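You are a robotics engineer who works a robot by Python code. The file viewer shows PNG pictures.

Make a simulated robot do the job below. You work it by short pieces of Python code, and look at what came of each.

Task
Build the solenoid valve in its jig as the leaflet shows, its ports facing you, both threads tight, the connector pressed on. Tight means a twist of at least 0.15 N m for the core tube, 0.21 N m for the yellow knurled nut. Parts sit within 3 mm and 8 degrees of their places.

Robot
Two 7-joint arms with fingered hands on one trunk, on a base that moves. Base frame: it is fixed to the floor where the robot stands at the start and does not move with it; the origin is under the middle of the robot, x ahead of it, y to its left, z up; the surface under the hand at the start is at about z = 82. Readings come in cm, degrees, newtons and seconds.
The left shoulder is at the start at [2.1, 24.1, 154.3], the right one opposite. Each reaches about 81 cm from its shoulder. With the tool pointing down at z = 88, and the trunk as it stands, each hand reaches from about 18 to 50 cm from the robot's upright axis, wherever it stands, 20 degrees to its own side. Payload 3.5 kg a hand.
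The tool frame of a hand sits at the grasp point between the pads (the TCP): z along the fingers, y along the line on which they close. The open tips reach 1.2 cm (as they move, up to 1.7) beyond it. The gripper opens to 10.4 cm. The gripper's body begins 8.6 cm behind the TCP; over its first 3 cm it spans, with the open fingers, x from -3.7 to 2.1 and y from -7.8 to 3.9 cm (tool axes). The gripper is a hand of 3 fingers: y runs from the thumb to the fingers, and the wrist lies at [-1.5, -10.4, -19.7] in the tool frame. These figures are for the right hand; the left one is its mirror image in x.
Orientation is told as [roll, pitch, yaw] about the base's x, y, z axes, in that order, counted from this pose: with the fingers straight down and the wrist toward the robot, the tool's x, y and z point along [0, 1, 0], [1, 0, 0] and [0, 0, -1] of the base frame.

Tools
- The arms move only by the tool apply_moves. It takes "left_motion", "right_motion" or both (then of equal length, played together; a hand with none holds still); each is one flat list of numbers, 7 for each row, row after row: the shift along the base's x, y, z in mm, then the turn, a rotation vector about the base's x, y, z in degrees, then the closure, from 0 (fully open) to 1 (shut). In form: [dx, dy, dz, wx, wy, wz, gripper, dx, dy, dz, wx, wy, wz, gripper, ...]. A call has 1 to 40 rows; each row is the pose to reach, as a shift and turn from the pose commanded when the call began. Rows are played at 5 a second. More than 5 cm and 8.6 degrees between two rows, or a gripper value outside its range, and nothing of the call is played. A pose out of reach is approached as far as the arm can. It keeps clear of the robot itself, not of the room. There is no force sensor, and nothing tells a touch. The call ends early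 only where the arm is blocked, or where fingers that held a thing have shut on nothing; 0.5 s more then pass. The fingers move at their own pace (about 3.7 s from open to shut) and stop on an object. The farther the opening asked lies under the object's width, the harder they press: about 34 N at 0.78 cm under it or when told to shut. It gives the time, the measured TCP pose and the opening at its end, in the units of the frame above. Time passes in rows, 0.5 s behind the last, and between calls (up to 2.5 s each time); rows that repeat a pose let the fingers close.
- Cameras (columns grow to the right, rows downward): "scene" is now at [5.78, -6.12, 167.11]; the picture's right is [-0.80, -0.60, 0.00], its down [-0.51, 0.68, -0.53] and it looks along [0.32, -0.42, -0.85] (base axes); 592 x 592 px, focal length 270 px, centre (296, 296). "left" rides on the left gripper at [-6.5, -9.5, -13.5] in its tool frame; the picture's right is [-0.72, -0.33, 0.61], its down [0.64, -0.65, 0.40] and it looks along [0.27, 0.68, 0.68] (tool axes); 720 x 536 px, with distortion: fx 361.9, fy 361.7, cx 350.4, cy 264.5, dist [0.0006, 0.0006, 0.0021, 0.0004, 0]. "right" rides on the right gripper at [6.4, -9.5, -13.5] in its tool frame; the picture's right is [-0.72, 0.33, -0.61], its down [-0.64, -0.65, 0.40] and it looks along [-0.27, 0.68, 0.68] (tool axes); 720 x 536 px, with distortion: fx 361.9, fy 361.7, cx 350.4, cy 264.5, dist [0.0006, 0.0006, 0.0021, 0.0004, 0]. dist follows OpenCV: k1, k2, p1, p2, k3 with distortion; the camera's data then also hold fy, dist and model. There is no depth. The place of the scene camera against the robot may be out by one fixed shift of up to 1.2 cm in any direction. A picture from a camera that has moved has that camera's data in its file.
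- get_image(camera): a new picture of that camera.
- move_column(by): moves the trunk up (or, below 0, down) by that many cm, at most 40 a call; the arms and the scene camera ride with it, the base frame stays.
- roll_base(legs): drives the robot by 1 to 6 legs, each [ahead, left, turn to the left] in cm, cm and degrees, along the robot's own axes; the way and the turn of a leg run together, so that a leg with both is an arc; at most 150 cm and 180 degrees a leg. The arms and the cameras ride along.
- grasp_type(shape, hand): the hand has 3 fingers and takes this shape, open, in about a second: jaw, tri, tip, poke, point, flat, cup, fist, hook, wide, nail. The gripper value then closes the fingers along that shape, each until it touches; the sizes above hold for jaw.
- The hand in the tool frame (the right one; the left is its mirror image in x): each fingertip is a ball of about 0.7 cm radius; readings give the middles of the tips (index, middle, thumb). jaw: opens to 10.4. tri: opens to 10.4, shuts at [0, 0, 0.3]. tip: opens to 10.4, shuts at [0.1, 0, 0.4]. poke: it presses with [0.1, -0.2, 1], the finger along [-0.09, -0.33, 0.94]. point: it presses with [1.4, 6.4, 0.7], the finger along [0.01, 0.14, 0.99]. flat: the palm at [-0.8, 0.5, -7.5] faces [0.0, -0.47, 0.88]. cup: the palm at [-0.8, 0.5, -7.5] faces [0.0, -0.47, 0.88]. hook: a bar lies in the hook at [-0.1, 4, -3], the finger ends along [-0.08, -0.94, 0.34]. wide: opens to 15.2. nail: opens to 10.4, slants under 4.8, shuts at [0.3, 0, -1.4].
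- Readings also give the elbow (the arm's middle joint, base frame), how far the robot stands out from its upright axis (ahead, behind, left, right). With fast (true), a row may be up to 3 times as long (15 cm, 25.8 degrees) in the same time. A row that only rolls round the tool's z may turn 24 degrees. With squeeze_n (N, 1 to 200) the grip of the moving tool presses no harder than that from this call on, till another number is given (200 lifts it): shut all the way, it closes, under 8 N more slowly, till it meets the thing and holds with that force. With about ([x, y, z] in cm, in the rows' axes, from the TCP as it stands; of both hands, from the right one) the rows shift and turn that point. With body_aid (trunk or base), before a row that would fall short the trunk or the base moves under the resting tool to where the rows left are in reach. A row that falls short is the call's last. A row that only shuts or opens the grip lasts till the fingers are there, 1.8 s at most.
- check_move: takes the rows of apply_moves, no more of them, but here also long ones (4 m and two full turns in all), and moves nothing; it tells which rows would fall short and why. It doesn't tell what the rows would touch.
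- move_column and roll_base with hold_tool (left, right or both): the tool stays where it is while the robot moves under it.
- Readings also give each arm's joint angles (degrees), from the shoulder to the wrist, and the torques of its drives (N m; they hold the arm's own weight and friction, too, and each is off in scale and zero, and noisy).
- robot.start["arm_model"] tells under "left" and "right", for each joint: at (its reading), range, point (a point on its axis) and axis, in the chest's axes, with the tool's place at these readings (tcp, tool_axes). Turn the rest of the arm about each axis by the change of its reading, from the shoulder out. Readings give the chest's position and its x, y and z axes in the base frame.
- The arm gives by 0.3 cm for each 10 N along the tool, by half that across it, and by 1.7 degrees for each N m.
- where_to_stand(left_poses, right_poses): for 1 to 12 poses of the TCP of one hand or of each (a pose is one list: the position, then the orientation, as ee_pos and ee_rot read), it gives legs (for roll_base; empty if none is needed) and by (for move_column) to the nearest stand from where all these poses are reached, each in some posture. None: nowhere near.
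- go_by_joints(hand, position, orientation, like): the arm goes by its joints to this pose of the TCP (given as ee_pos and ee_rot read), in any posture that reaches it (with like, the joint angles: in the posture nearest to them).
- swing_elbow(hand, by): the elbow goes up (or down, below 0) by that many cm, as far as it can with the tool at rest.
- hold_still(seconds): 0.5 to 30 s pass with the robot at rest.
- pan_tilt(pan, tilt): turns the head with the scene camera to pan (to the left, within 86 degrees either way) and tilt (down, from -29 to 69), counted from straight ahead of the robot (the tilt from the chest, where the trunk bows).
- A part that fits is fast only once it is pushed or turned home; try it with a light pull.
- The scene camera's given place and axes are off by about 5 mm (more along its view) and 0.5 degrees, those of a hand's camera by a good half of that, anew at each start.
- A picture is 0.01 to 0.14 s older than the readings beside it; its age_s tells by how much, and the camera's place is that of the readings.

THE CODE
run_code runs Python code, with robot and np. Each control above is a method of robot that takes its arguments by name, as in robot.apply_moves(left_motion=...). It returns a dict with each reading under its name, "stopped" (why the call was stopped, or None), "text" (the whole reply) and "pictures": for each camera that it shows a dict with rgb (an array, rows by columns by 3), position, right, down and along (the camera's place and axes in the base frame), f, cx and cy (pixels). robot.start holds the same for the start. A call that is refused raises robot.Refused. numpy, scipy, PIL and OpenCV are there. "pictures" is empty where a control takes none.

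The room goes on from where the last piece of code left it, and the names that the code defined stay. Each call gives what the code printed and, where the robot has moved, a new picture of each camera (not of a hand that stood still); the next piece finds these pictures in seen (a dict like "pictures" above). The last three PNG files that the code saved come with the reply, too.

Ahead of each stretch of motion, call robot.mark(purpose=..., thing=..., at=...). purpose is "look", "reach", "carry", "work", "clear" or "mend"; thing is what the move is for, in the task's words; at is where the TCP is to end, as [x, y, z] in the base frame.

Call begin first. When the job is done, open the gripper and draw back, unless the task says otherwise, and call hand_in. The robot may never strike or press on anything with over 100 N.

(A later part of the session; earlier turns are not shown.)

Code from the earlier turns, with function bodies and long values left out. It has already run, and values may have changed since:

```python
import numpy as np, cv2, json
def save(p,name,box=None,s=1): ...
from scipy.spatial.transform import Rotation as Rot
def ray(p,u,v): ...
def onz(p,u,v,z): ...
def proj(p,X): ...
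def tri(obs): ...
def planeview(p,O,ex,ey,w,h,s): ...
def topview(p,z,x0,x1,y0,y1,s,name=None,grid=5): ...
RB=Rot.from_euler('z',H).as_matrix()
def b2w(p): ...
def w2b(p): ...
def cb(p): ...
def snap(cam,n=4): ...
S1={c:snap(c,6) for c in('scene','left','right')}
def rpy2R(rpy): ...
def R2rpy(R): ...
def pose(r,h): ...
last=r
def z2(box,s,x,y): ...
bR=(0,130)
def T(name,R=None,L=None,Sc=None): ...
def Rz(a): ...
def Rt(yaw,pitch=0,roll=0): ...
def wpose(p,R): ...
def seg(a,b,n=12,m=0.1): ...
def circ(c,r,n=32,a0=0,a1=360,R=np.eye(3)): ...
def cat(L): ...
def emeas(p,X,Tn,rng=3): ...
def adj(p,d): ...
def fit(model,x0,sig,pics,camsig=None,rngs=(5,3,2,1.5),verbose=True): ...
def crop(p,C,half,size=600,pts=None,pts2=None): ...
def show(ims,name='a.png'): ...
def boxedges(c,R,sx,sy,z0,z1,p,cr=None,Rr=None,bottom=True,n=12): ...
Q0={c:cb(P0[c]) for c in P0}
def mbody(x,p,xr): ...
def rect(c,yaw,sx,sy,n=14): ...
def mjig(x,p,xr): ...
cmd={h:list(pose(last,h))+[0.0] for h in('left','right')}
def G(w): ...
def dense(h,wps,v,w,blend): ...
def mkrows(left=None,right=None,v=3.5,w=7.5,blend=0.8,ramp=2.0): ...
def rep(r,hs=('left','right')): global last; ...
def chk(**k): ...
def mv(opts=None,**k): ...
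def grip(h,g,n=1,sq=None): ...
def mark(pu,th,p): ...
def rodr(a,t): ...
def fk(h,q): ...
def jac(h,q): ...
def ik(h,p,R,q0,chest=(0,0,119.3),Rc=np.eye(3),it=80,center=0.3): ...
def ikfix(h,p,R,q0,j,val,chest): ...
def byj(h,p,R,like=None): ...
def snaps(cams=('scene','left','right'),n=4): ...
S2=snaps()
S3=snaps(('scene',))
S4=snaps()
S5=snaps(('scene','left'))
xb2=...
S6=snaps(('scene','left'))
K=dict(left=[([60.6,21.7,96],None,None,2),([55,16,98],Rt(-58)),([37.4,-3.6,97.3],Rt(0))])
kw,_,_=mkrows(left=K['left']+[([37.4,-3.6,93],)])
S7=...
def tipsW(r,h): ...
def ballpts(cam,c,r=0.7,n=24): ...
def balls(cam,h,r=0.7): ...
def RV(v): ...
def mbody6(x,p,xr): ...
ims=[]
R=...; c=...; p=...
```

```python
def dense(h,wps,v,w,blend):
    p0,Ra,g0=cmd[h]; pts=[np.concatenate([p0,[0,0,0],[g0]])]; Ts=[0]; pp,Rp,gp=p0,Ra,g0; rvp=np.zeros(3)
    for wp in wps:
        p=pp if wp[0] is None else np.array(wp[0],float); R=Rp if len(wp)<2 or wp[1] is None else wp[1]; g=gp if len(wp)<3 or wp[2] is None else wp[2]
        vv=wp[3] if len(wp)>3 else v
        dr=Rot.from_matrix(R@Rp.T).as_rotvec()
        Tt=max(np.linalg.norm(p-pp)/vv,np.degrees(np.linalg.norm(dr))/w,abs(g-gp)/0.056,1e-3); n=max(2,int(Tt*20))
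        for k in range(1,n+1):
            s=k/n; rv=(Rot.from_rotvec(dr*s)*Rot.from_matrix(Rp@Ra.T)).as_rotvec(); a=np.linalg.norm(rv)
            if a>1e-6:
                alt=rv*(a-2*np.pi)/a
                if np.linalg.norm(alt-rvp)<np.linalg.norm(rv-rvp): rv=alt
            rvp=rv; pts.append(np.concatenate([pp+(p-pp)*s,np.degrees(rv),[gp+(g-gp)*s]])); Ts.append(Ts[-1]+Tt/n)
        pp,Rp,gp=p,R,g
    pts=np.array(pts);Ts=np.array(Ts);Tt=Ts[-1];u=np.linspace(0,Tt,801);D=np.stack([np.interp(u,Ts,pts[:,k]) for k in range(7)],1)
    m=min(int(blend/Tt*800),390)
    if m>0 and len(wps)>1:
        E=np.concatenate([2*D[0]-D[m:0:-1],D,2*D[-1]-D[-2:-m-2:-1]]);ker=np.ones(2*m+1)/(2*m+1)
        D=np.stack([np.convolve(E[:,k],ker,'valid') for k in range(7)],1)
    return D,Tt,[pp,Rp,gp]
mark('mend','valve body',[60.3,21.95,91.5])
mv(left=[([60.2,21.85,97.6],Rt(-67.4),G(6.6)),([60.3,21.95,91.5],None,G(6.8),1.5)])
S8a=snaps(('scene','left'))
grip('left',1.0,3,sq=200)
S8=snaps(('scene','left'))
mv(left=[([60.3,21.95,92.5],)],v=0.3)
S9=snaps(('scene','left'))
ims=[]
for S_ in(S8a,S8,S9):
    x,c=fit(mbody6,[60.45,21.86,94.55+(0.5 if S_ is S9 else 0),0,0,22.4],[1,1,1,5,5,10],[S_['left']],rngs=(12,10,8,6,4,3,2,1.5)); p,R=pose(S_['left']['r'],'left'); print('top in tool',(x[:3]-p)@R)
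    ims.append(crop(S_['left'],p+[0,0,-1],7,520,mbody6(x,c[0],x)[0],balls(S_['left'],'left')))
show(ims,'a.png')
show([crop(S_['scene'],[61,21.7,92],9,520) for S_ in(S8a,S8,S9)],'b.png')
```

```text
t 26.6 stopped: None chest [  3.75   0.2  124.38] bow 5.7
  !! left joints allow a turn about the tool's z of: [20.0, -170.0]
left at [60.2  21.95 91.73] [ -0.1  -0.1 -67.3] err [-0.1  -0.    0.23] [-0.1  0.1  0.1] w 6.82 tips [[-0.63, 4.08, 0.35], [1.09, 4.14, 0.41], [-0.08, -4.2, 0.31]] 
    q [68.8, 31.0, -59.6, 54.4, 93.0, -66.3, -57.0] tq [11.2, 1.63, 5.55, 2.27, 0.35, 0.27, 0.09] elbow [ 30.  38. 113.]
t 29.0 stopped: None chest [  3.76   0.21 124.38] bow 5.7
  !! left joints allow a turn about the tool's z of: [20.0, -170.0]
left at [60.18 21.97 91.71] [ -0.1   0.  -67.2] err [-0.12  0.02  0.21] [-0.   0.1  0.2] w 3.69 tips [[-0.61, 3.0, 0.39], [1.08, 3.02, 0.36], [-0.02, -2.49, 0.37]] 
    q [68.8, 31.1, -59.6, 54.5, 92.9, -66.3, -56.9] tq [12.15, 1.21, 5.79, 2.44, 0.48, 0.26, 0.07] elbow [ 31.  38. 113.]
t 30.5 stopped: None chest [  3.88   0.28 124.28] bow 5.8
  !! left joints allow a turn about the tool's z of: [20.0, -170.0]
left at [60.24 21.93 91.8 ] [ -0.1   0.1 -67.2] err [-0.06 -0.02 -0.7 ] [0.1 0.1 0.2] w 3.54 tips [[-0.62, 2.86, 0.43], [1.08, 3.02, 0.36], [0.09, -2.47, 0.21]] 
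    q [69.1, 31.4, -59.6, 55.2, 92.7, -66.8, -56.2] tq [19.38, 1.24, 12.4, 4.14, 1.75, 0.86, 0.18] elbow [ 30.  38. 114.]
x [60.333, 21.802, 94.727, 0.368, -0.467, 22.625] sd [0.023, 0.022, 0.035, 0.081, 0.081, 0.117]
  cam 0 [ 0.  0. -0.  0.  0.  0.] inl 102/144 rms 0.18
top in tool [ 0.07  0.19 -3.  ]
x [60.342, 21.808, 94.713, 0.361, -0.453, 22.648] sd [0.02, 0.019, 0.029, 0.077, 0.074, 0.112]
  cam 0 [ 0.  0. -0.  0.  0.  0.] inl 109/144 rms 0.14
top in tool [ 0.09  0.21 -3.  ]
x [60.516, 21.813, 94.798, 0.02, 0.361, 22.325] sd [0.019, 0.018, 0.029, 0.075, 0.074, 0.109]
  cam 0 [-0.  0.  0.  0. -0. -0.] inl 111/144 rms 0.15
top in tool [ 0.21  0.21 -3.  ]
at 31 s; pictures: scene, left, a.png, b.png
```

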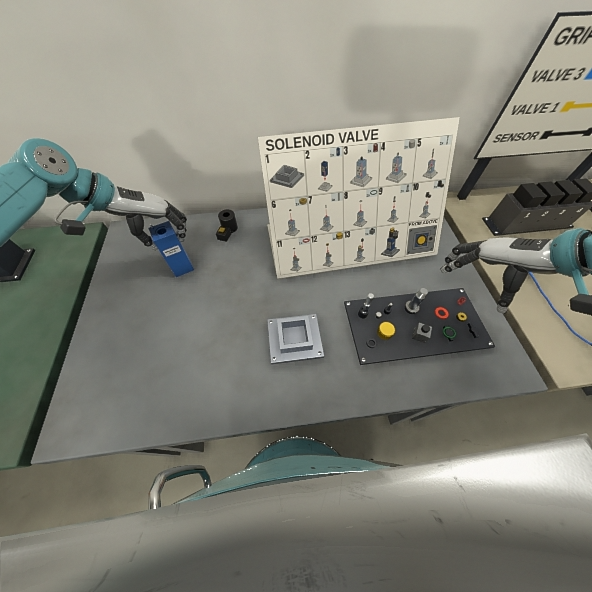

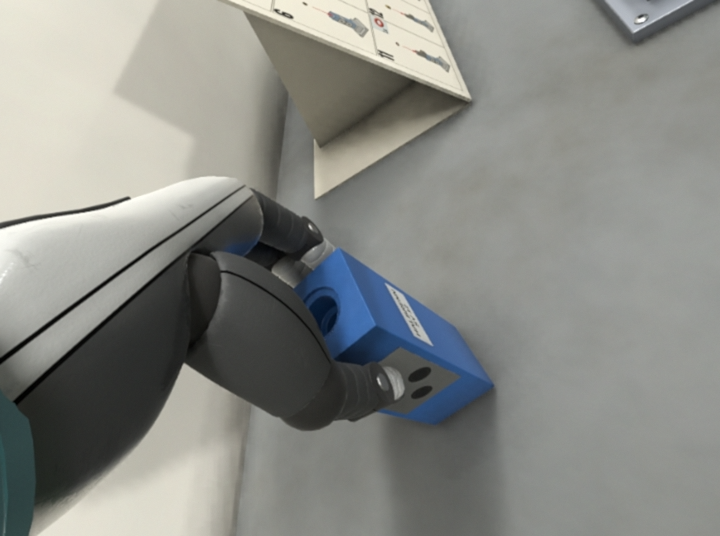

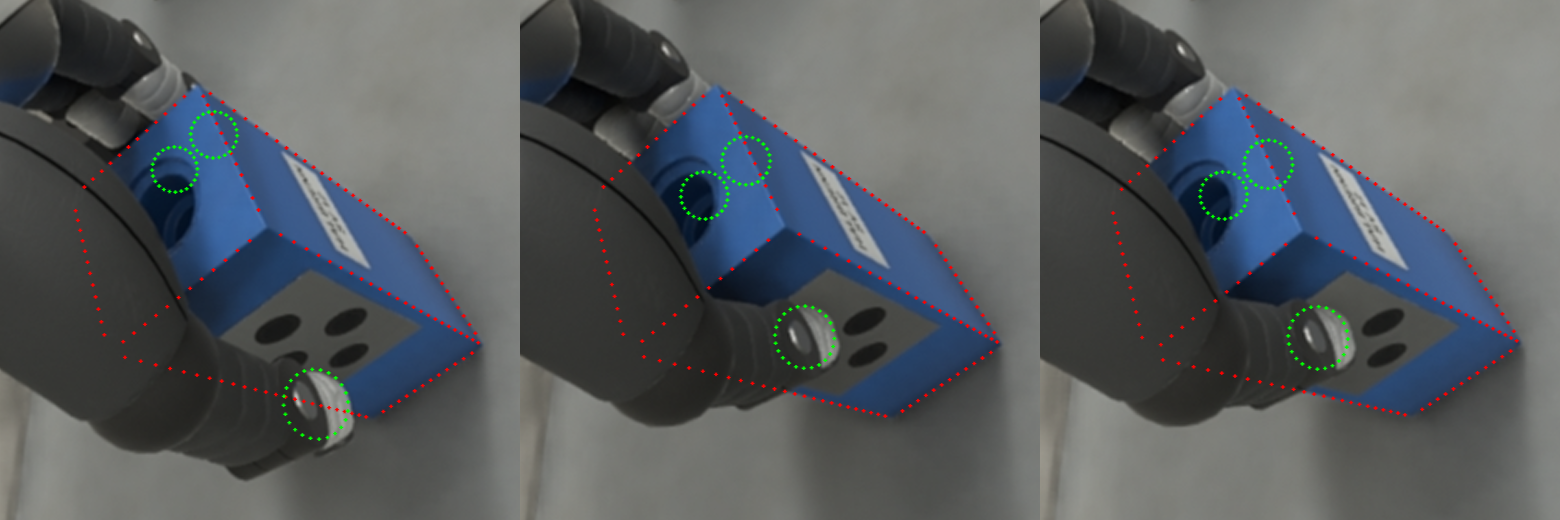

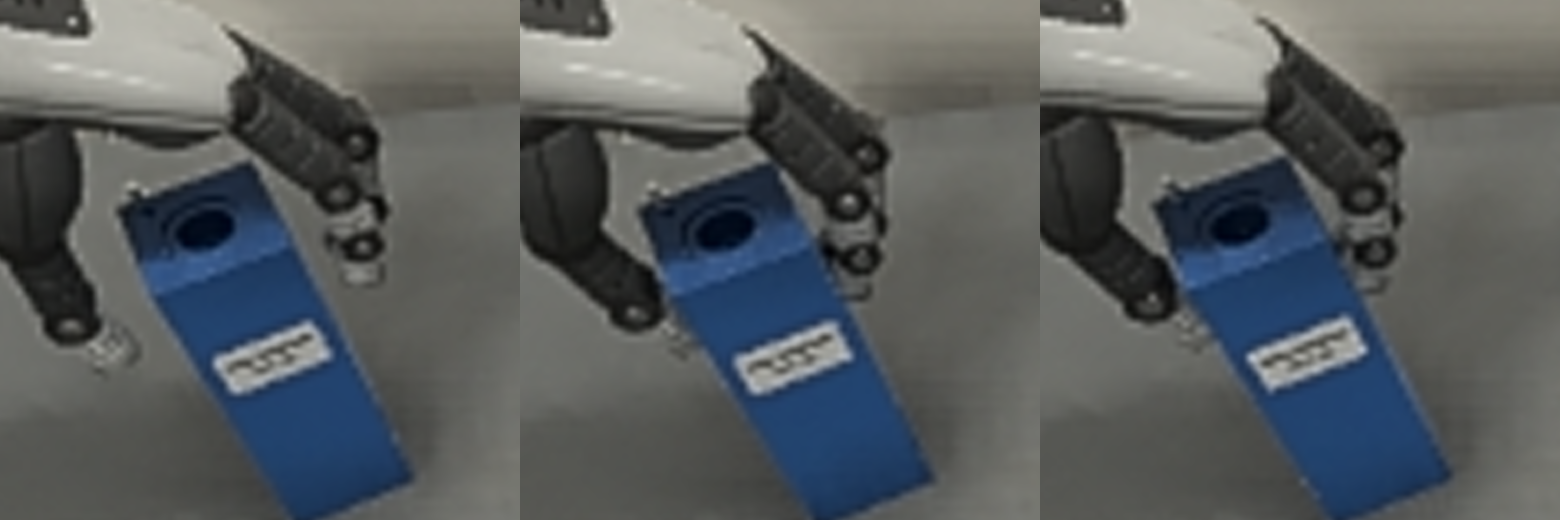

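```python
def Jw(r,h):
    q=np.array(r[h+'_joint angles']);p,R,pts,ax=fk(h,q);Rc=RB.T@np.array(r['chest axes']).T
    return np.concatenate([Rc@np.cross(ax,(p-pts)/100).T,Rc@ax.T])
print(Jw(last,'left')[2])
mv(left=[([60.3,21.95,93.2],)],v=0.25)
S10=snaps(('scene','left'))
S_=S10
x,c=fit(mbody6,[60.45,21.86,95.3,0,0,22.4],[1,1,1,5,5,10],[S_['left']],rngs=(12,10,8,6,4,3,2,1.5)); p,R=pose(S_['left']['r'],'left'); print('top in tool',(x[:3]-p)@R)
def incam(p,X): return ((np.array(X)-p['position'])@np.stack([p['right'],p['down'],p['along']],1))
show([crop(S_['left'],[400,335],110,520) for S_ in(S8,S9,S10)],'a.png')
print((np.array(last['left_joint torques'])-np.array(S8['left']['r']['left_joint torques']))/Jw(last,'left')[2])
```

```text
[ 0.55 -0.01  0.3   0.15  0.09  0.05  0.01]
t 32.4 stopped: None chest [  3.88   0.29 124.29] bow 5.8
  !! left joints allow a turn about the tool's z of: [20.0, -170.0]
left at [60.22 21.93 93.21] [  0.    0.  -67.2] err [-0.08 -0.02  0.01] [0.  0.  0.2] w 3.53 tips [[-0.62, 2.86, 0.43], [1.08, 3.02, 0.36], [0.09, -2.47, 0.21]] 
    q [70.0, 32.1, -59.3, 57.0, 92.5, -67.8, -54.6] tq [18.98, 1.61, 12.43, 4.57, 1.68, 0.94, 0.2] elbow [ 30.  38. 114.]
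x [60.528, 21.934, 96.067, -0.044, 0.453, 22.259] sd [0.02, 0.019, 0.03, 0.076, 0.076, 0.11]
  cam 0 [-0. -0. -0.  0.  0. -0.] inl 111/144 rms 0.15
top in tool [ 0.28  0.12 -2.86]
[ 12.52 -32.21  21.34  14.17  13.54  13.57  14.24]
at 32 s; pictures: scene, left, a.png
```

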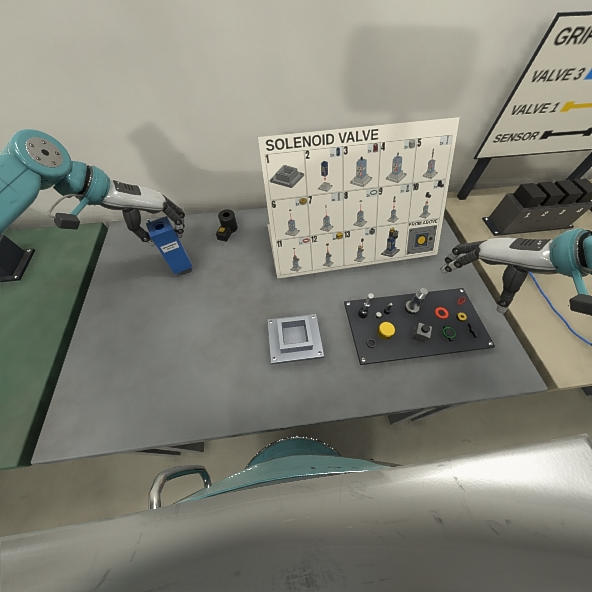

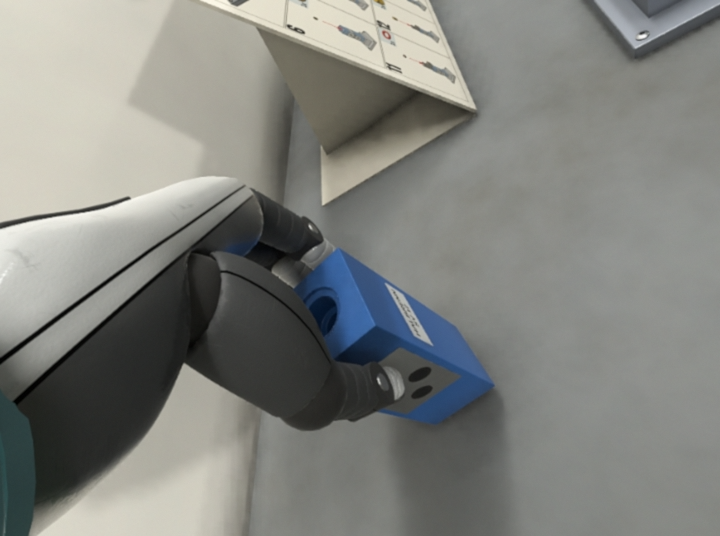

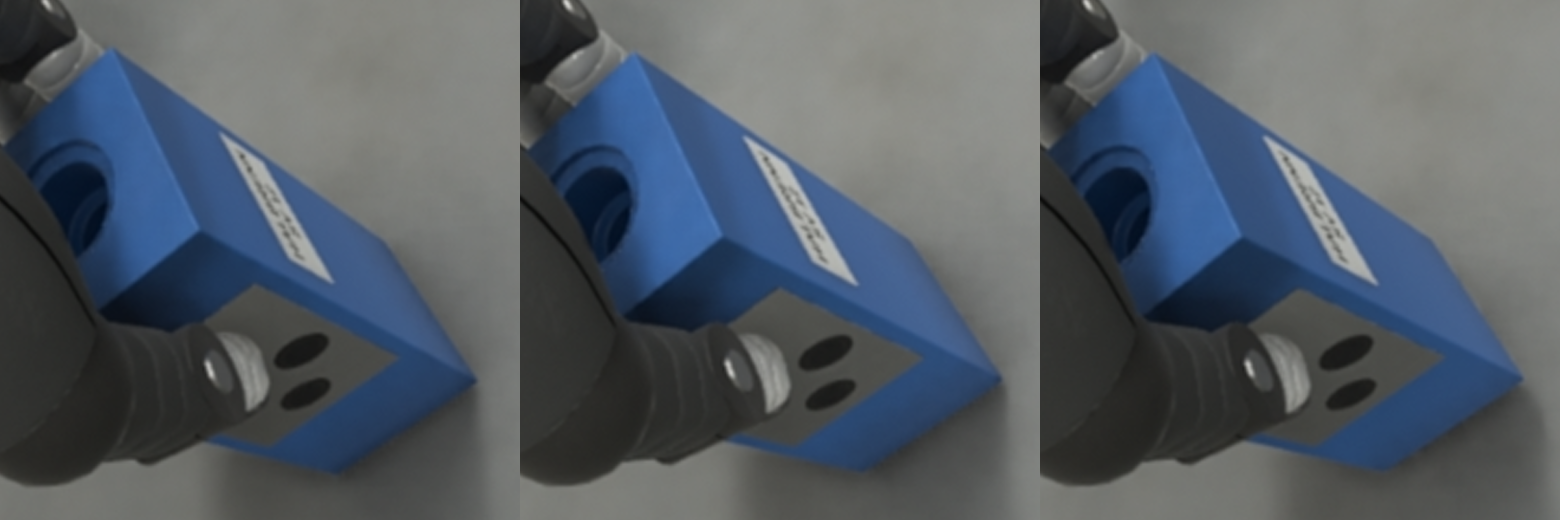

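```python
K=dict(left=[([46,6,96.3],Rt(-25)),([37.3,-3.8,96.2],Rt(0))],v=2,w=4,ramp=4,blend=2)
kw,_,_=mkrows(left=K['left']+[([37.3,-3.8,92],)]); c=robot.check_move(**kw)['text']; print(c)
if 'every row' in c:
    mark('carry','valve body',[37.3,-3.8,92.2]); mv(**K)
    S11=snaps()
```

```text
every row is in reach
left fingertips at the last pose, as now bent (base frame): [[26.2, -40.2, 91.7], [27.0, -38.7, 91.7], [21.5, -37.5, 91.8]]
t 37.7 stopped: None chest [  3.85   0.22 124.24] bow 5.8
  !! left joints allow a turn about the tool's z of: [260.0, -70.0]
left at [37.19 -3.85 96.35] [-0.1  0.2 -0.1] err [-0.11 -0.05  0.15] [-0.1  0.2 -0.1] w 3.52 tips [[-0.62, 2.86, 0.43], [1.08, 3.02, 0.36], [0.09, -2.47, 0.21]] 
    q [66.4, 5.3, -83.4, 117.9, 26.6, -112.7, 93.6] tq [11.98, -3.3, 12.17, 4.06, -1.95, 0.11, 0.18] elbow [ 32.  24. 109.]
at 38 s; pictures: scene, left
```

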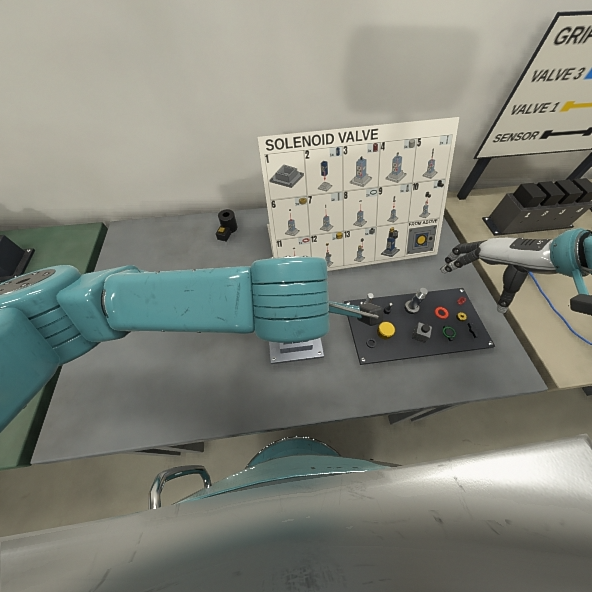

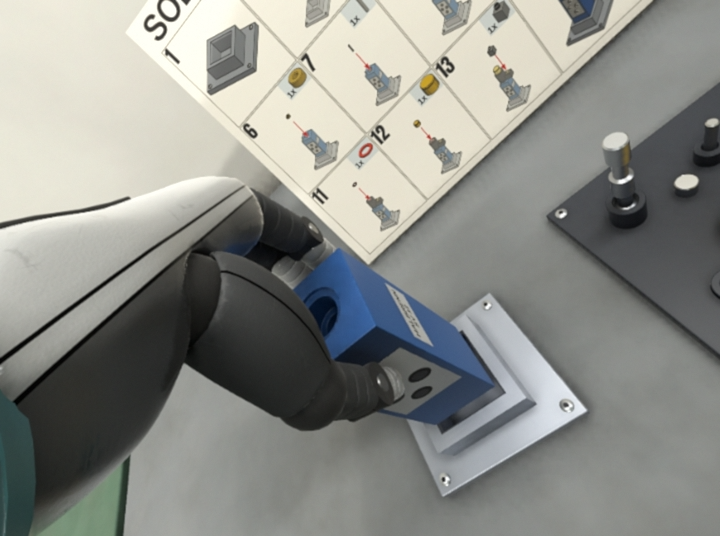

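```python
def handmask(h,closed=True):
    m=np.zeros((536,720),np.uint8)
    poly=np.array([(0,218),(130,192),(225,170),(262,182),(310,203),(362,258),(388,310),(425,365),(450,480),(425,503),(350,472),(290,442),(185,380),(140,450),(40,536),(0,536)])
    if h=='right': poly=poly*[-1,1]+[706,0]; poly[0,0]=poly[-1,0]=720
    cv2.fillPoly(m,[poly.astype(np.int32)],1);return m
HM={h:handmask(h) for h in('left','right')}
def occl(p,X,boxes):
    o=p['position'];vis=np.ones(len(X),bool)
    for lo,hi in boxes:
        d=X-o;t1=(np.array(lo)-o)/d;t2=(np.array(hi)-o)/d;tn=np.minimum(t1,t2).max(1);tf=np.maximum(t1,t2).min(1)
        vis&=~((tn<tf)&(tn<0.985)&(tf>0))
    return vis
# static world: jig cx,cy,yaw,zp,px,py,zt,wi,wo ; tray cx,cy,z,sx,sy
def mworld(x):
    cx,cy,yaw,zp,px,py,zt,wi,wo,tx,ty,tz,sx,sy=x[:14]
    return cat([rect([cx,cy,zp],yaw,px,py,20),rect([cx,cy,zt],yaw,wi,wi,10),rect([cx,cy,zt],yaw,wo,wo,12),rect([cx,cy,zp],yaw,wo,wo,12),rect([tx,ty,tz],yaw,sx,sy,24)])
def visworld(x,p):
    X=mworld(x)[0];cx,cy=x[:2];w=x[8]/2+0.08
    v=occl(p,X,[([cx-w,cy-w,x[3]],[cx+w,cy+w,x[6]+0.05])]+p.get('boxes',[]))
    return v&((X-p['position'])@p['along']>5)
for c in Q0: Q0[c]['cam']=c; S1[c]['cam']=c
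Wx=np.array([37.38,-3.7,-0.1,82.55,10,11,85.25,5.04,6.6,37.4,-30.7,82.15,15.4,29.6])
print(onz(S2['right'],172,186,82.15),onz(S1['right'],241,315.5,82.15),onz(S1['right'],162,420.5,82.15),onz(S1['left'],651,305.5,82.15),onz(S1['left'],535,210,82.15))
S11['left']['boxes']=[([35,-6.2,86.3],[39.9,-1.2,99.5])];S11['right']['boxes']=S11['left']['boxes']
ims=[crop(p,C,hh,700,mworld(Wx)[0][visworld(Wx,p)]) for p,C,hh in((S2['right'],[200,270],270),(S11['left'],[540,330],190))]
show(ims)
```

```text
[ 44.85 -16.27  82.15] [ 44.8  -45.57  82.15] [ 29.8  -45.32  82.15] [ 29.85 -16.16  82.15] [ 44.85 -16.12  82.15]
at 38 s; pictures: a.png
```

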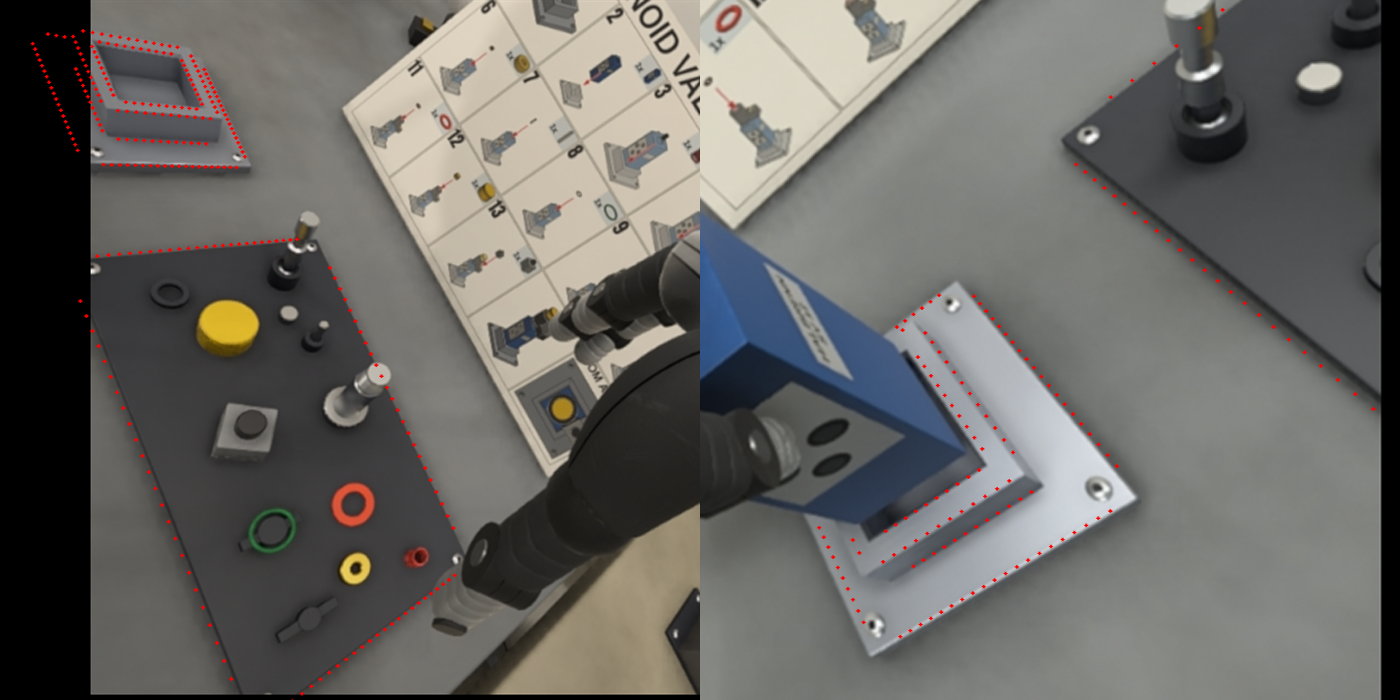

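```python
PARTS={'nut':[35.94,-23.06,84.2,2.05],'plug':[40.12,-22.75,83.1,0.72],'spool':[41.01,-19.51,90.2,0.72],'core':[40.92,-30.83,89.8,0.85],'pin':[41.02,-25.14,85.5,0.35]}
for nm,uv,z,r_ in(('washer',(794,900),82.4,1.5),('bush',(888,1046),83.0,1.0),('oring',(597,1041),83.0,1.45),('spring',(1056,954),83.8,.55),('knob',(364,793),85.5,.95)):
    PARTS[nm]=list(onz(S1['right'],*z2(bR,5,*uv),z))+[r_]
PN=list(PARTS)
def mW(x,p,xr,names=None):
    cx,cy,yaw,zp,px,py,zt,wi,wo,tx,ty,tz,sx,sy,zb=x[:15]
    L=[rect([cx,cy,zp],yaw,px,py,14),rect([cx,cy,zt],yaw,wi,wi,8),rect([cx,cy,zt],yaw,wo,wo,8),rect([cx,cy,zp],yaw,wo,wo,8)]
    X,Tn=rect([tx,ty,tz],yaw,sx,sy,16);e=p['position']-xr[9:12]
    near=np.repeat([e[1]>xr[13]/2,e[0]<-xr[12]/2,e[1]<-xr[13]/2,e[0]>xr[12]/2],16);X[near,2]=zb;L.append((X,Tn))
    lx,ly,lw,ltx,ltz,lyaw,lz=x[15:22];Rl=Rz(lyaw);A=np.array([lx,ly,lz]);B=A+Rl@[0,-lw,0];up=Rl@[ltx,0,ltz]
    L+=[seg(A,B,16),seg(A+up,B+up,16),seg(A,A+up,16),seg(B,B+up,16)]
    for i,nm in enumerate(PN):
        if nm not in p.get('gone',[]): L.append(circ(x[22+4*i:25+4*i],x[25+4*i],14))
    X,Tn=cat(L)
    if p.get('vk')!=xr.tobytes():
        w=xr[8]/2+0.08;p['vk']=xr.tobytes()
        p['v']=occl(p,X,[([xr[0]-w,xr[1]-w,xr[3]],[xr[0]+w,xr[1]+w,xr[6]+0.05])]+p.get('boxes',[]))&((X-p['position'])@p['along']>8)
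        uv=proj(p,X);p['v']&=(uv[:,0]>0)&(uv[:,0]<p['rgb'].shape[1])&(uv[:,1]>0)&(uv[:,1]<p['rgb'].shape[0])
    return X[p['v']],Tn[p['v']]
def mount(p,m):
    A=np.stack([p['right'],p['down'],p['along']],1);return adj(p,np.concatenate([A@m[:3],A@m[3:]]))
CN=['left','right','scene']
def gfit(pics,x0,sig,M0,rngs=(6,5,4,3,2,1.5),xinit=None):
    nx=len(x0);z0=np.concatenate([x0,np.zeros(18),np.zeros(6*len(pics))]);z=z0.copy();z[nx:nx+18]=np.concatenate([M0[c] for c in CN])
    if xinit is not None:z[:nx]=xinit
    sg=np.concatenate([sig,[.25]*3+[.3]*3,[.25]*3+[.3]*3,[.6]*3+[.5]*3]+[[p.get('ps',.08)]*3+[.08]*3 for p in pics])
    for p in pics:
        if 'fl' not in p:p['fl']=p['rgb'].astype(np.float32)
    def cam(z,i): k=nx+6*CN.index(pics[i]['cam']);j=nx+18+6*i;return adj(mount(pics[i],z[k:k+6]),z[j:j+6])
    for rng in rngs:
        xr=z[:nx].copy();ms=[emeas(cam(z,i),*mW(xr,p,xr),rng) for i,p in enumerate(pics)]
        for it in range(3):
            Hh=np.diag(1/sg**2);g=(z-z0)/sg**2;st=[]
            for i,p in enumerate(pics):
                X0=mW(z[:nx],p,xr)[0];c0=cam(z,i);f=lambda c,X:((proj(c,X)-ms[i][0])*ms[i][1]).sum(1)
                e=f(c0,X0);w=ms[i][2]/(1+(e/(0.3*rng))**2)/0.5;k=nx+6*CN.index(p['cam']);j=nx+18+6*i;J=np.zeros((len(e),len(z)))
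                for a in list(range(nx))+list(range(k,k+6))+list(range(j,j+6)):
                    zz=z.copy();zz[a]+=1e-3;J[:,a]=((f(c0,mW(zz[:nx],p,xr)[0]) if a<nx else f(cam(zz,i),X0))-e)/1e-3
                Hh+=(J*w[:,None]**2).T@J;g+=J.T@(w*w*e);kk=(ms[i][2]>.3)&(abs(e)<.7);st.append((int(kk.sum()),len(e),round(float(np.sqrt((e[kk]**2).mean())),2)))
            z-=np.linalg.solve(Hh,g)
    sd=np.sqrt(np.diag(np.linalg.inv(Hh)))
    print('world',z[:22],'\n sd',sd[:22])
    for i,nm in enumerate(PN):print(nm,z[22+4*i:26+4*i],sd[22+4*i:26+4*i])
    for i,c in enumerate(CN):print(c,z[nx+6*i:nx+6*i+6],sd[nx+6*i:nx+6*i+6])
    for i,p in enumerate(pics):print(i,p['cam'],z[nx+18+6*i:nx+24+6*i],st[i])
    return z[:nx],{c:z[nx+6*i:nx+6*i+6] for i,c in enumerate(CN)},[cam(z,i) for i in range(len(pics))]
GP=[Q0['right'],S1['left'],S1['right'],S2['left'],S2['right'],S4['right'],S5['left'],S7['left'],S11['left'],S2['scene'],S3['scene'],S4['scene']]
for p in GP:
    if p['cam']!='scene':p['mask']=HM[p['cam']]
W0=np.concatenate([[37.38,-3.7,-0.1,82.55,10,11,85.25,5.04,6.8,37.35,-30.8,82.15,15,29.3,81.85,53.4,-1.4,42,15.2,26.2,0,82.1]]+[PARTS[n] for n in PN])
Wsig=np.array([1,1,1,1,.3,.3,1,.3,.3,1,1,1,.5,.5,1,1,1,1,1,1,2,1]+[.5,.5,.7,.1]*len(PN))
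import time;t0=time.time()
W,MT,GC=gfit(GP,W0,Wsig,{c:np.zeros(6) for c in CN});print(time.time()-t0)
show([crop(GC[i],C,hh,780,mW(W,GP[i],W)[0]) for i,C,hh in((5,[200,270],270),(8,[480,270],250))])
```

```text
world [ 37.32  -3.82  -0.24  82.71   9.92  10.93  85.37   4.98   6.61  37.2  -30.85  82.49  14.98  29.02  81.86  53.4   -1.62  42.06  15.03  26.02   2.88
  82.29] 
 sd [0.07 0.07 0.1  0.14 0.02 0.02 0.13 0.01 0.01 0.07 0.07 0.14 0.03 0.05 0.14 0.07 0.06 0.07 0.04 0.05 0.11 0.14]
nut [ 35.76 -23.15  84.61   1.61] [0.07 0.07 0.14 0.01]
plug [ 39.83 -22.85  83.54   0.56] [0.07 0.07 0.14 0.01]
spool [ 40.77 -19.63  90.48   0.58] [0.07 0.06 0.13 0.01]
core [ 40.71 -30.85  90.08   0.72] [0.07 0.07 0.13 0.01]
pin [ 40.73 -25.22  85.9    0.28] [0.07 0.07 0.13 0.01]
washer [ 38.71 -37.3   82.8    1.4 ] [0.08 0.08 0.14 0.01]
bush [ 37.03 -41.01  83.35   0.9 ] [0.09 0.08 0.15 0.01]
oring [ 33.55 -36.43  83.45   1.14] [0.08 0.08 0.15 0.01]
spring [ 40.66 -42.56  84.42   0.41] [0.09 0.08 0.16 0.01]
knob [ 34.2  -30.33  85.94   0.89] [0.08 0.08 0.14 0.01]
left [ 0.14  0.15  0.27  0.36  0.34 -0.31] [0.11 0.09 0.11 0.08 0.08 0.08]
right [-0.03  0.09  0.04 -0.01 -0.13  0.09] [0.11 0.09 0.12 0.08 0.08 0.08]
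scene [ 0.21 -0.19  1.14  0.06  0.07  0.09] [0.13 0.14 0.16 0.09 0.1  0.1 ]
0 right [-0.01  0.05 -0.01  0.05  0.03 -0.04] (132, 153, 0.11)
1 left [-0.01 -0.04 -0.02 -0.01 -0.01 -0.03] (250, 253, 0.2)
2 right [-0.   -0.03  0.06  0.04 -0.04  0.  ] (201, 221, 0.21)
3 left [-0.06 -0.06 -0.01  0.01 -0.03 -0.03] (266, 273, 0.2)
4 right [-0.03 -0.   -0.01 -0.03  0.03  0.04] (314, 352, 0.21)
5 right [ 0.03 -0.02 -0.05 -0.07 -0.04 -0.01] (191, 269, 0.23)
6 left [ 0.09  0.05 -0.01 -0.01  0.05  0.  ] (110, 111, 0.19)
7 left [-0.03  0.05  0.09  0.   -0.04 -0.01] (113, 115, 0.19)
8 left [ 0.06  0.02 -0.09 -0.06  0.02  0.06] (155, 177, 0.2)
9 scene [ 0.01 -0.01 -0.02 -0.   -0.   -0.  ] (384, 396, 0.2)
10 scene [ 0.    0.01 -0.01 -0.01 -0.   -0.  ] (382, 396, 0.19)
11 scene [-0.   -0.    0.01  0.02  0.   -0.  ] (385, 396, 0.21)
11.159417867660522
at 38 s; pictures: a.png
```

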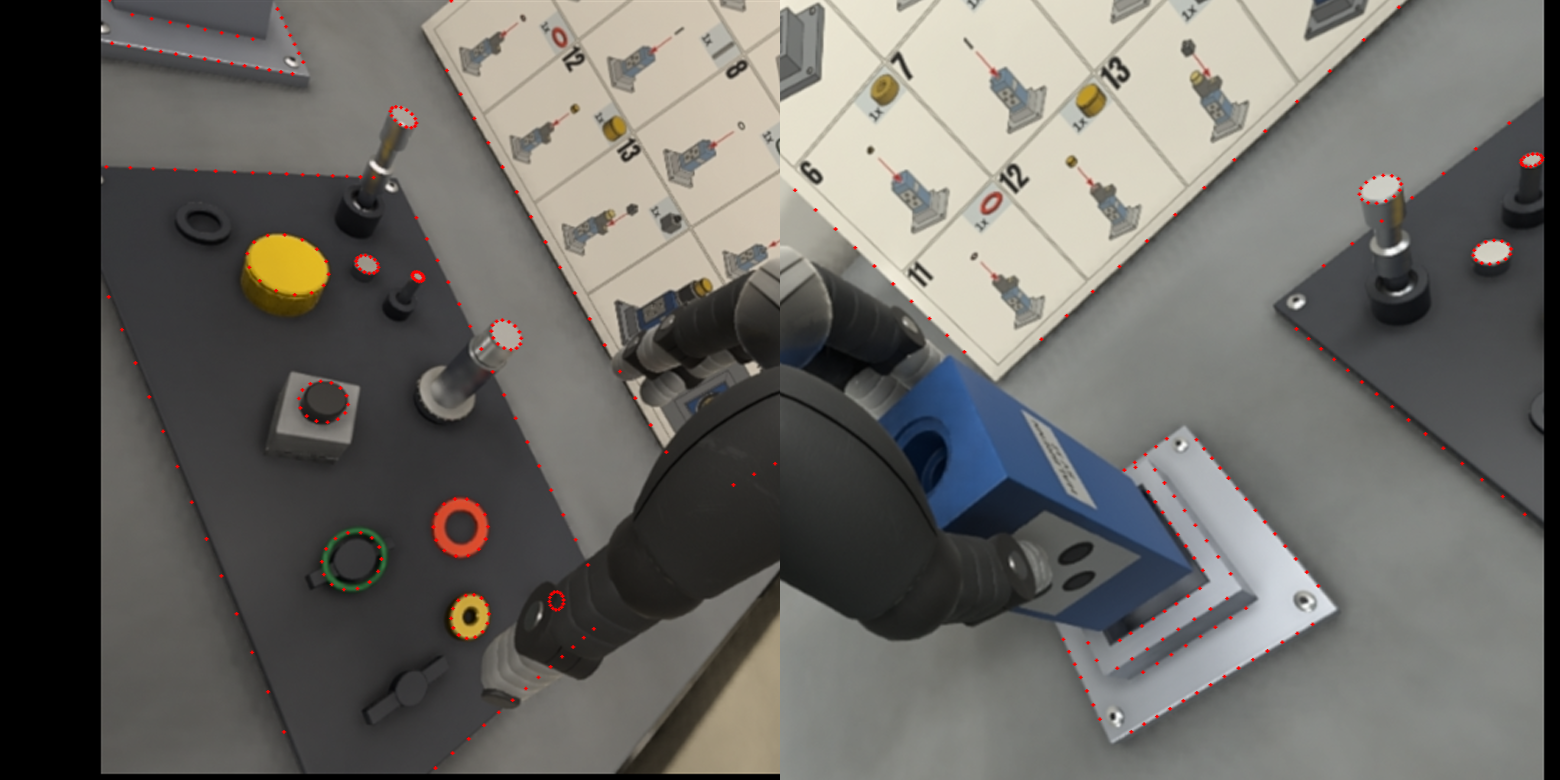

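```python
def loc(p,boxes=None,gone=None,verbose=True):
    if boxes is not None:p['boxes']=boxes
    if gone is not None:p['gone']=list(gone)
    if p['cam']!='scene' and 'mask' not in p:p['mask']=HM[p['cam']]
    q=mount(p,MT[p['cam']]);q.pop('vk',None)
    _,c=fit(lambda x,pp,xr:mW(W,q,W),[],[],[q],[(.08,.08)],rngs=(4,3,2,1.5),verbose=verbose)
    c[0].pop('mask',None);return c[0]
def nomask(p): q=dict(p);q.pop('mask',None);return q
xb3,cams=fit(mbody,xb2,[1,1,1,5,.1,.1,.2],[nomask(GC[6]),loc(S5['scene']),mount(Q0['left'],MT['left']),nomask(GC[0])],[(.03,.03),(.03,.03),(.08,.08),(.03,.03)],rngs=(6,5,3,2,1.5))
BW=(xb3[4]+xb3[5])/2;BH=xb3[6]
def mbody6(x,p,xr): return boxedges(x[:3],RV([x[3],x[4],0])@Rz(x[5]),BW,BW,-BH,0,p,xr[:3],Rz(xr[5]))
x,c=fit(mbody6,[37.35,-3.7,99.1,0,0,-.5],[1,1,1,5,5,10],[nomask(GC[8])],rngs=(10,8,6,4,3,2,1.5))
print('bottom',x[:3]+RV([x[3],x[4],0])@[0,0,-BH],'jig',W[:3])
show([crop(c[0],[420,350],130,780,mbody6(x,c[0],x)[0])])
```

```text
cam 0 [ 0.   -0.01  0.01  0.01 -0.    0.  ] inl 385/396 rms 0.21
x [60.905, 21.571, 81.887, 17.544, 4.553, 4.554, 12.489] sd [0.033, 0.024, 0.056, 0.107, 0.014, 0.011, 0.028]
  cam 0 [ 0.01 -0.02 -0.02 -0.01 -0.   -0.  ] inl 133/144 rms 0.20
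  cam 1 [ 0.    0.01  0.01  0.01 -0.01  0.01] inl 136/144 rms 0.18
  cam 2 [-0.06 -0.    0.01 -0.    0.05  0.02] inl 134/144 rms 0.22
  cam 3 [-0.  0.  0.  0.  0.  0.] inl 136/144 rms 0.17
x [37.443, -3.743, 99.015, -0.902, 0.11, -0.812] sd [0.023, 0.012, 0.028, 0.061, 0.087, 0.115]
  cam 0 [-0. -0.  0.  0. -0.  0.] inl 111/144 rms 0.20
bottom [37.42 -3.94 86.53] jig [37.32 -3.82 -0.24]
at 38 s; pictures: a.png
```

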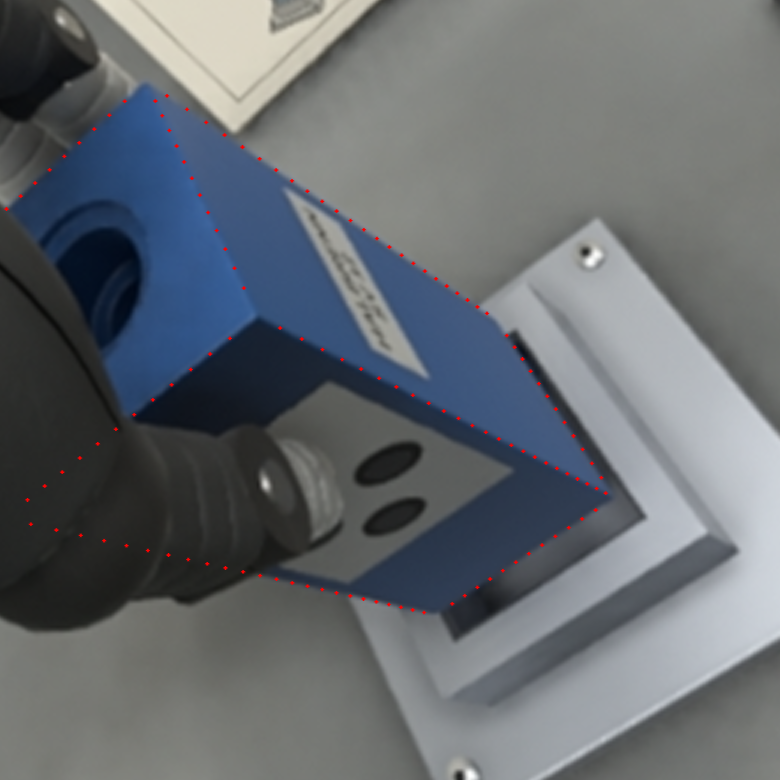

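```python
def wrench(r,r0,h):
    d=np.array(r[h+'_joint torques'])-np.array(r0[h+'_joint torques']);J=Jw(r,h);s=np.array([.6,.5,.5,.25,.08,.08,.04])
    A=np.concatenate([J[:3].T/s[:,None],np.eye(3)/20]);return np.linalg.lstsq(A,np.concatenate([-d/s,np.zeros(3)]),rcond=None)[0].round(1)
r0=last
Rn=RV([0.6,0,0.5])@cmd['left'][1];p=cmd['left'][0]+[-0.1,0.02,0]
mv(left=[(p+[0,0,-0.7],Rn),(p+[0,0,-2.0],)],v=0.4)
print('force on tool',wrench(last,r0,'left'))
S12=snaps(('left',));c=loc(S12['left'],boxes=[([35,-6.2,84.3],[39.7,-1.4,97.5])])
x,c=fit(mbody6,[37.35,-3.8,97.0,0,0,-.3],[1,1,1,5,5,10],[c],rngs=(8,6,4,3,2,1.5))
print('bottom',x[:3]+RV([x[3],x[4],0])@[0,0,-BH],'jig',W[:3])
```

```text
t 39.6 stopped: None chest [  3.79   0.25 124.24] bow 5.8
  !! left joints allow a turn about the tool's z of: [260.0, -70.0]
left at [37.21 -3.6  94.23] [ 0.7 -0.1  0.4] err [0.01 0.18 0.03] [ 0.1 -0.1 -0.1] w 3.52 tips [[-0.62, 2.86, 0.43], [1.08, 3.02, 0.36], [0.09, -2.47, 0.21]] 
    q [70.6, 5.7, -90.6, 116.4, 29.4, -108.5, 100.0] tq [12.23, -2.63, 12.69, 3.19, -2.1, -0.19, 0.12] elbow [ 33.  25. 111.]
force on tool [-1.7 -1.1  0.9]
  cam 0 [ 0.07  0.01 -0.11  0.03  0.05 -0.05] inl 143/165 rms 0.22
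x [37.356, -3.557, 97.008, -1.095, -0.115, -0.213] sd [0.022, 0.012, 0.026, 0.084, 0.092, 0.121]
  cam 0 [ 0. -0. -0.  0.  0. -0.] inl 96/144 rms 0.16
bottom [37.38 -3.8  84.52] jig [37.32 -3.82 -0.24]
at 40 s; pictures: scene, left
```

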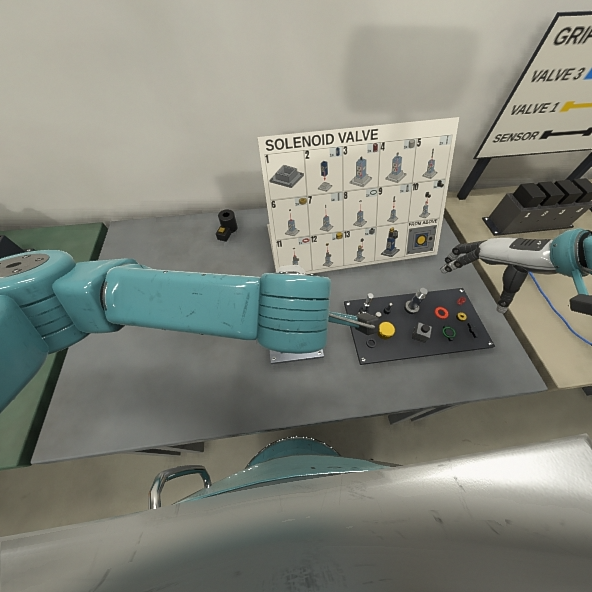

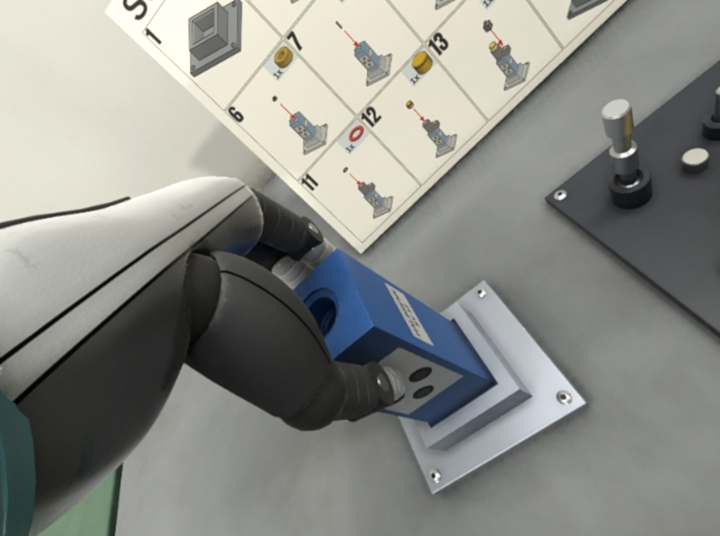

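```python
mv(left=[(cmd['left'][0]+[-0.02,-0.17,-1.9],)],v=0.4)
print('force on tool',wrench(last,r0,'left'))
S13=snaps(('left',));c=loc(S13['left'],boxes=[([35,-6.2,82.8],[39.7,-1.4,95.5])])
x,c=fit(mbody6,[37.35,-3.8,95.2,0,0,-.3],[1,1,1,5,5,10],[c],rngs=(8,6,4,3,2,1.5))
print('bottom',x[:3]+RV([x[3],x[4],0])@[0,0,-BH],'jig',W[:4])
```

```text
t 41.3 stopped: None chest [  3.74   0.25 124.24] bow 5.7
  !! left joints allow a turn about the tool's z of: [260.0, -70.0]
left at [37.04 -3.73 92.56] [ 0.7 -0.1  0.4] err [-0.14  0.22  0.26] [ 0.1 -0.1 -0.1] w 3.48 tips [[-0.62, 2.86, 0.43], [1.08, 3.02, 0.36], [0.09, -2.47, 0.21]] 
    q [69.3, 5.7, -92.5, 114.8, 27.4, -106.5, 100.4] tq [11.42, -2.17, 11.24, 2.61, -2.05, -0.46, 0.12] elbow [ 33.  25. 110.]
force on tool [-2.7 -2.1  3.1]
  cam 0 [-0.    0.09  0.02  0.    0.01  0.01] inl 136/166 rms 0.22
x [37.172, -3.897, 95.556, -0.24, 0.887, 0.389] sd [0.029, 0.014, 0.033, 0.094, 0.101, 0.135]
  cam 0 [ 0.  0. -0. -0.  0. -0.] inl 79/144 rms 0.24
bottom [36.98 -3.95 83.07] jig [37.32 -3.82 -0.24 82.71]
at 41 s; pictures: scene, left
```

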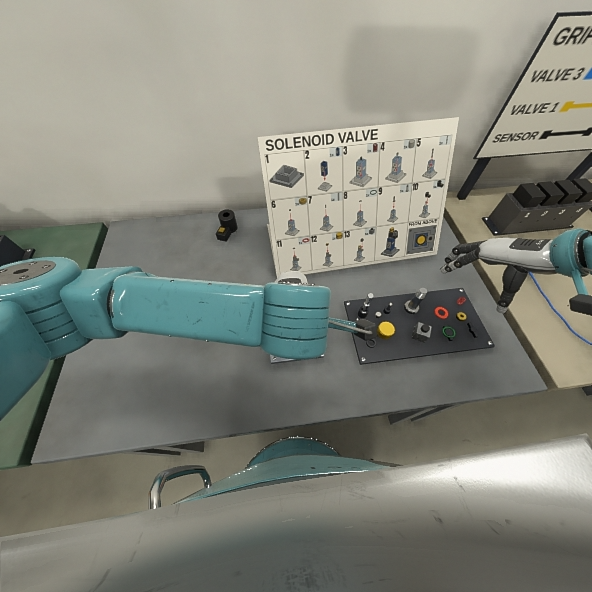

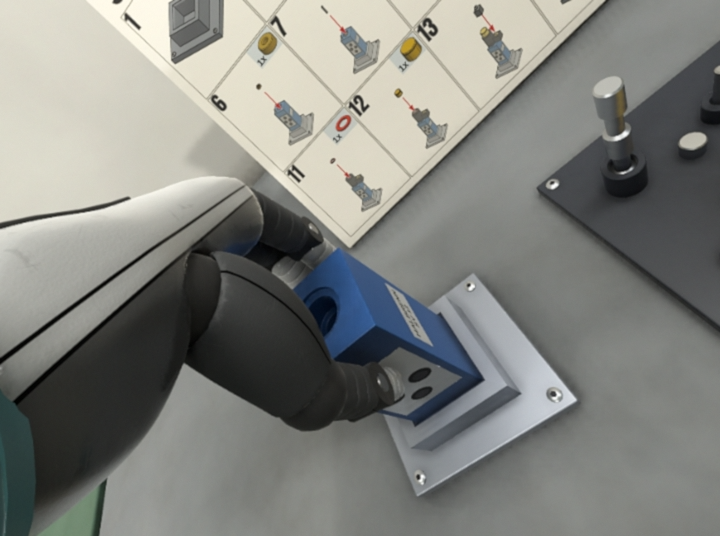

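```python
OBS=([34,10.5,96.5],Rt(-55))
mark('clear','valve body',OBS[0])
grip('left',G(6.8))
p=cmd['left'][0]
mv(left=[(p+[0,0,6.3],None,None,2),([35.5,4,99],Rt(-28)),OBS])
S14=snaps()
BOX=[([34.95,-6.2,82.8],[39.7,-1.45,95.3])]
def mbodyJ(x,p,xr): return boxedges(x[:3],RV([x[3],x[4],0])@Rz(x[5]),BW,BW,-9.3,0,p,xr[:3],Rz(xr[5]),bottom=False)
cs=[loc(S14[c],boxes=BOX) for c in('left','scene')]
XB,c=fit(mbodyJ,[37.32,-3.82,95.2,0,0,-.3],[.3,.3,.3,2,2,3],cs,rngs=(4,3,2,1.5))
show([crop(q,[37.3,-3.8,90],9,750,mbodyJ(XB,q,XB)[0]) for q in c])
show([crop(GC[6],[xb3[0],xb3[1],xb3[2]+BH],2.6,750),crop(GC[7],[60.45,21.8,xb3[2]+BH],2.6,750)],'b.png')
```

```text
t 42.8 stopped: None chest [  3.68   0.27 124.36] bow 5.7
  !! left joints allow a turn about the tool's z of: [260.0, -70.0]
left at [37.2  -3.8  92.44] [0.7 0.  0.5] err [0.02 0.15 0.14] [0.1 0.  0. ] w 6.95 tips [[-0.61, 4.12, 0.41], [1.16, 4.23, 0.5], [0.05, -4.24, 0.24]] 
    q [68.9, 5.7, -92.5, 114.5, 27.1, -106.2, 100.3] tq [7.93, -1.81, 6.43, 1.99, -0.46, -0.04, 0.05] elbow [ 33.  24. 110.]
t 45.8 stopped: None chest [  3.68   0.27 124.37] bow 5.7
  !! left joints allow a turn about the tool's z of: [220.0, -10.0]
left at [33.93 10.49 96.55] [  0.    0.  -54.9] err [-0.07 -0.01  0.05] [0.  0.  0.1] w 6.9 tips [[-0.61, 4.12, 0.41], [1.16, 4.23, 0.5], [0.05, -4.24, 0.24]] 
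    q [87.1, 54.4, -100.6, 140.2, 49.5, -52.6, 41.4] tq [7.23, 0.21, 6.1, 1.1, -0.15, 0.31, 0.1] elbow [ 25.  47. 121.]
  cam 0 [-0.07 -0.06  0.02 -0.05 -0.03 -0.01] inl 240/280 rms 0.22
  cam 0 [-0.    0.    0.    0.01  0.    0.01] inl 352/362 rms 0.23
x [37.316, -3.759, 95.368, -0.226, -0.234, -0.33] sd [0.015, 0.017, 0.016, 0.175, 0.162, 0.297]
  cam 0 [ 0.  0.  0.  0. -0.  0.] inl 101/120 rms 0.15
  cam 1 [-0. -0. -0. -0.  0. -0.] inl 97/120 rms 0.22
at 46 s; pictures: scene, left, a.png, b.png
```

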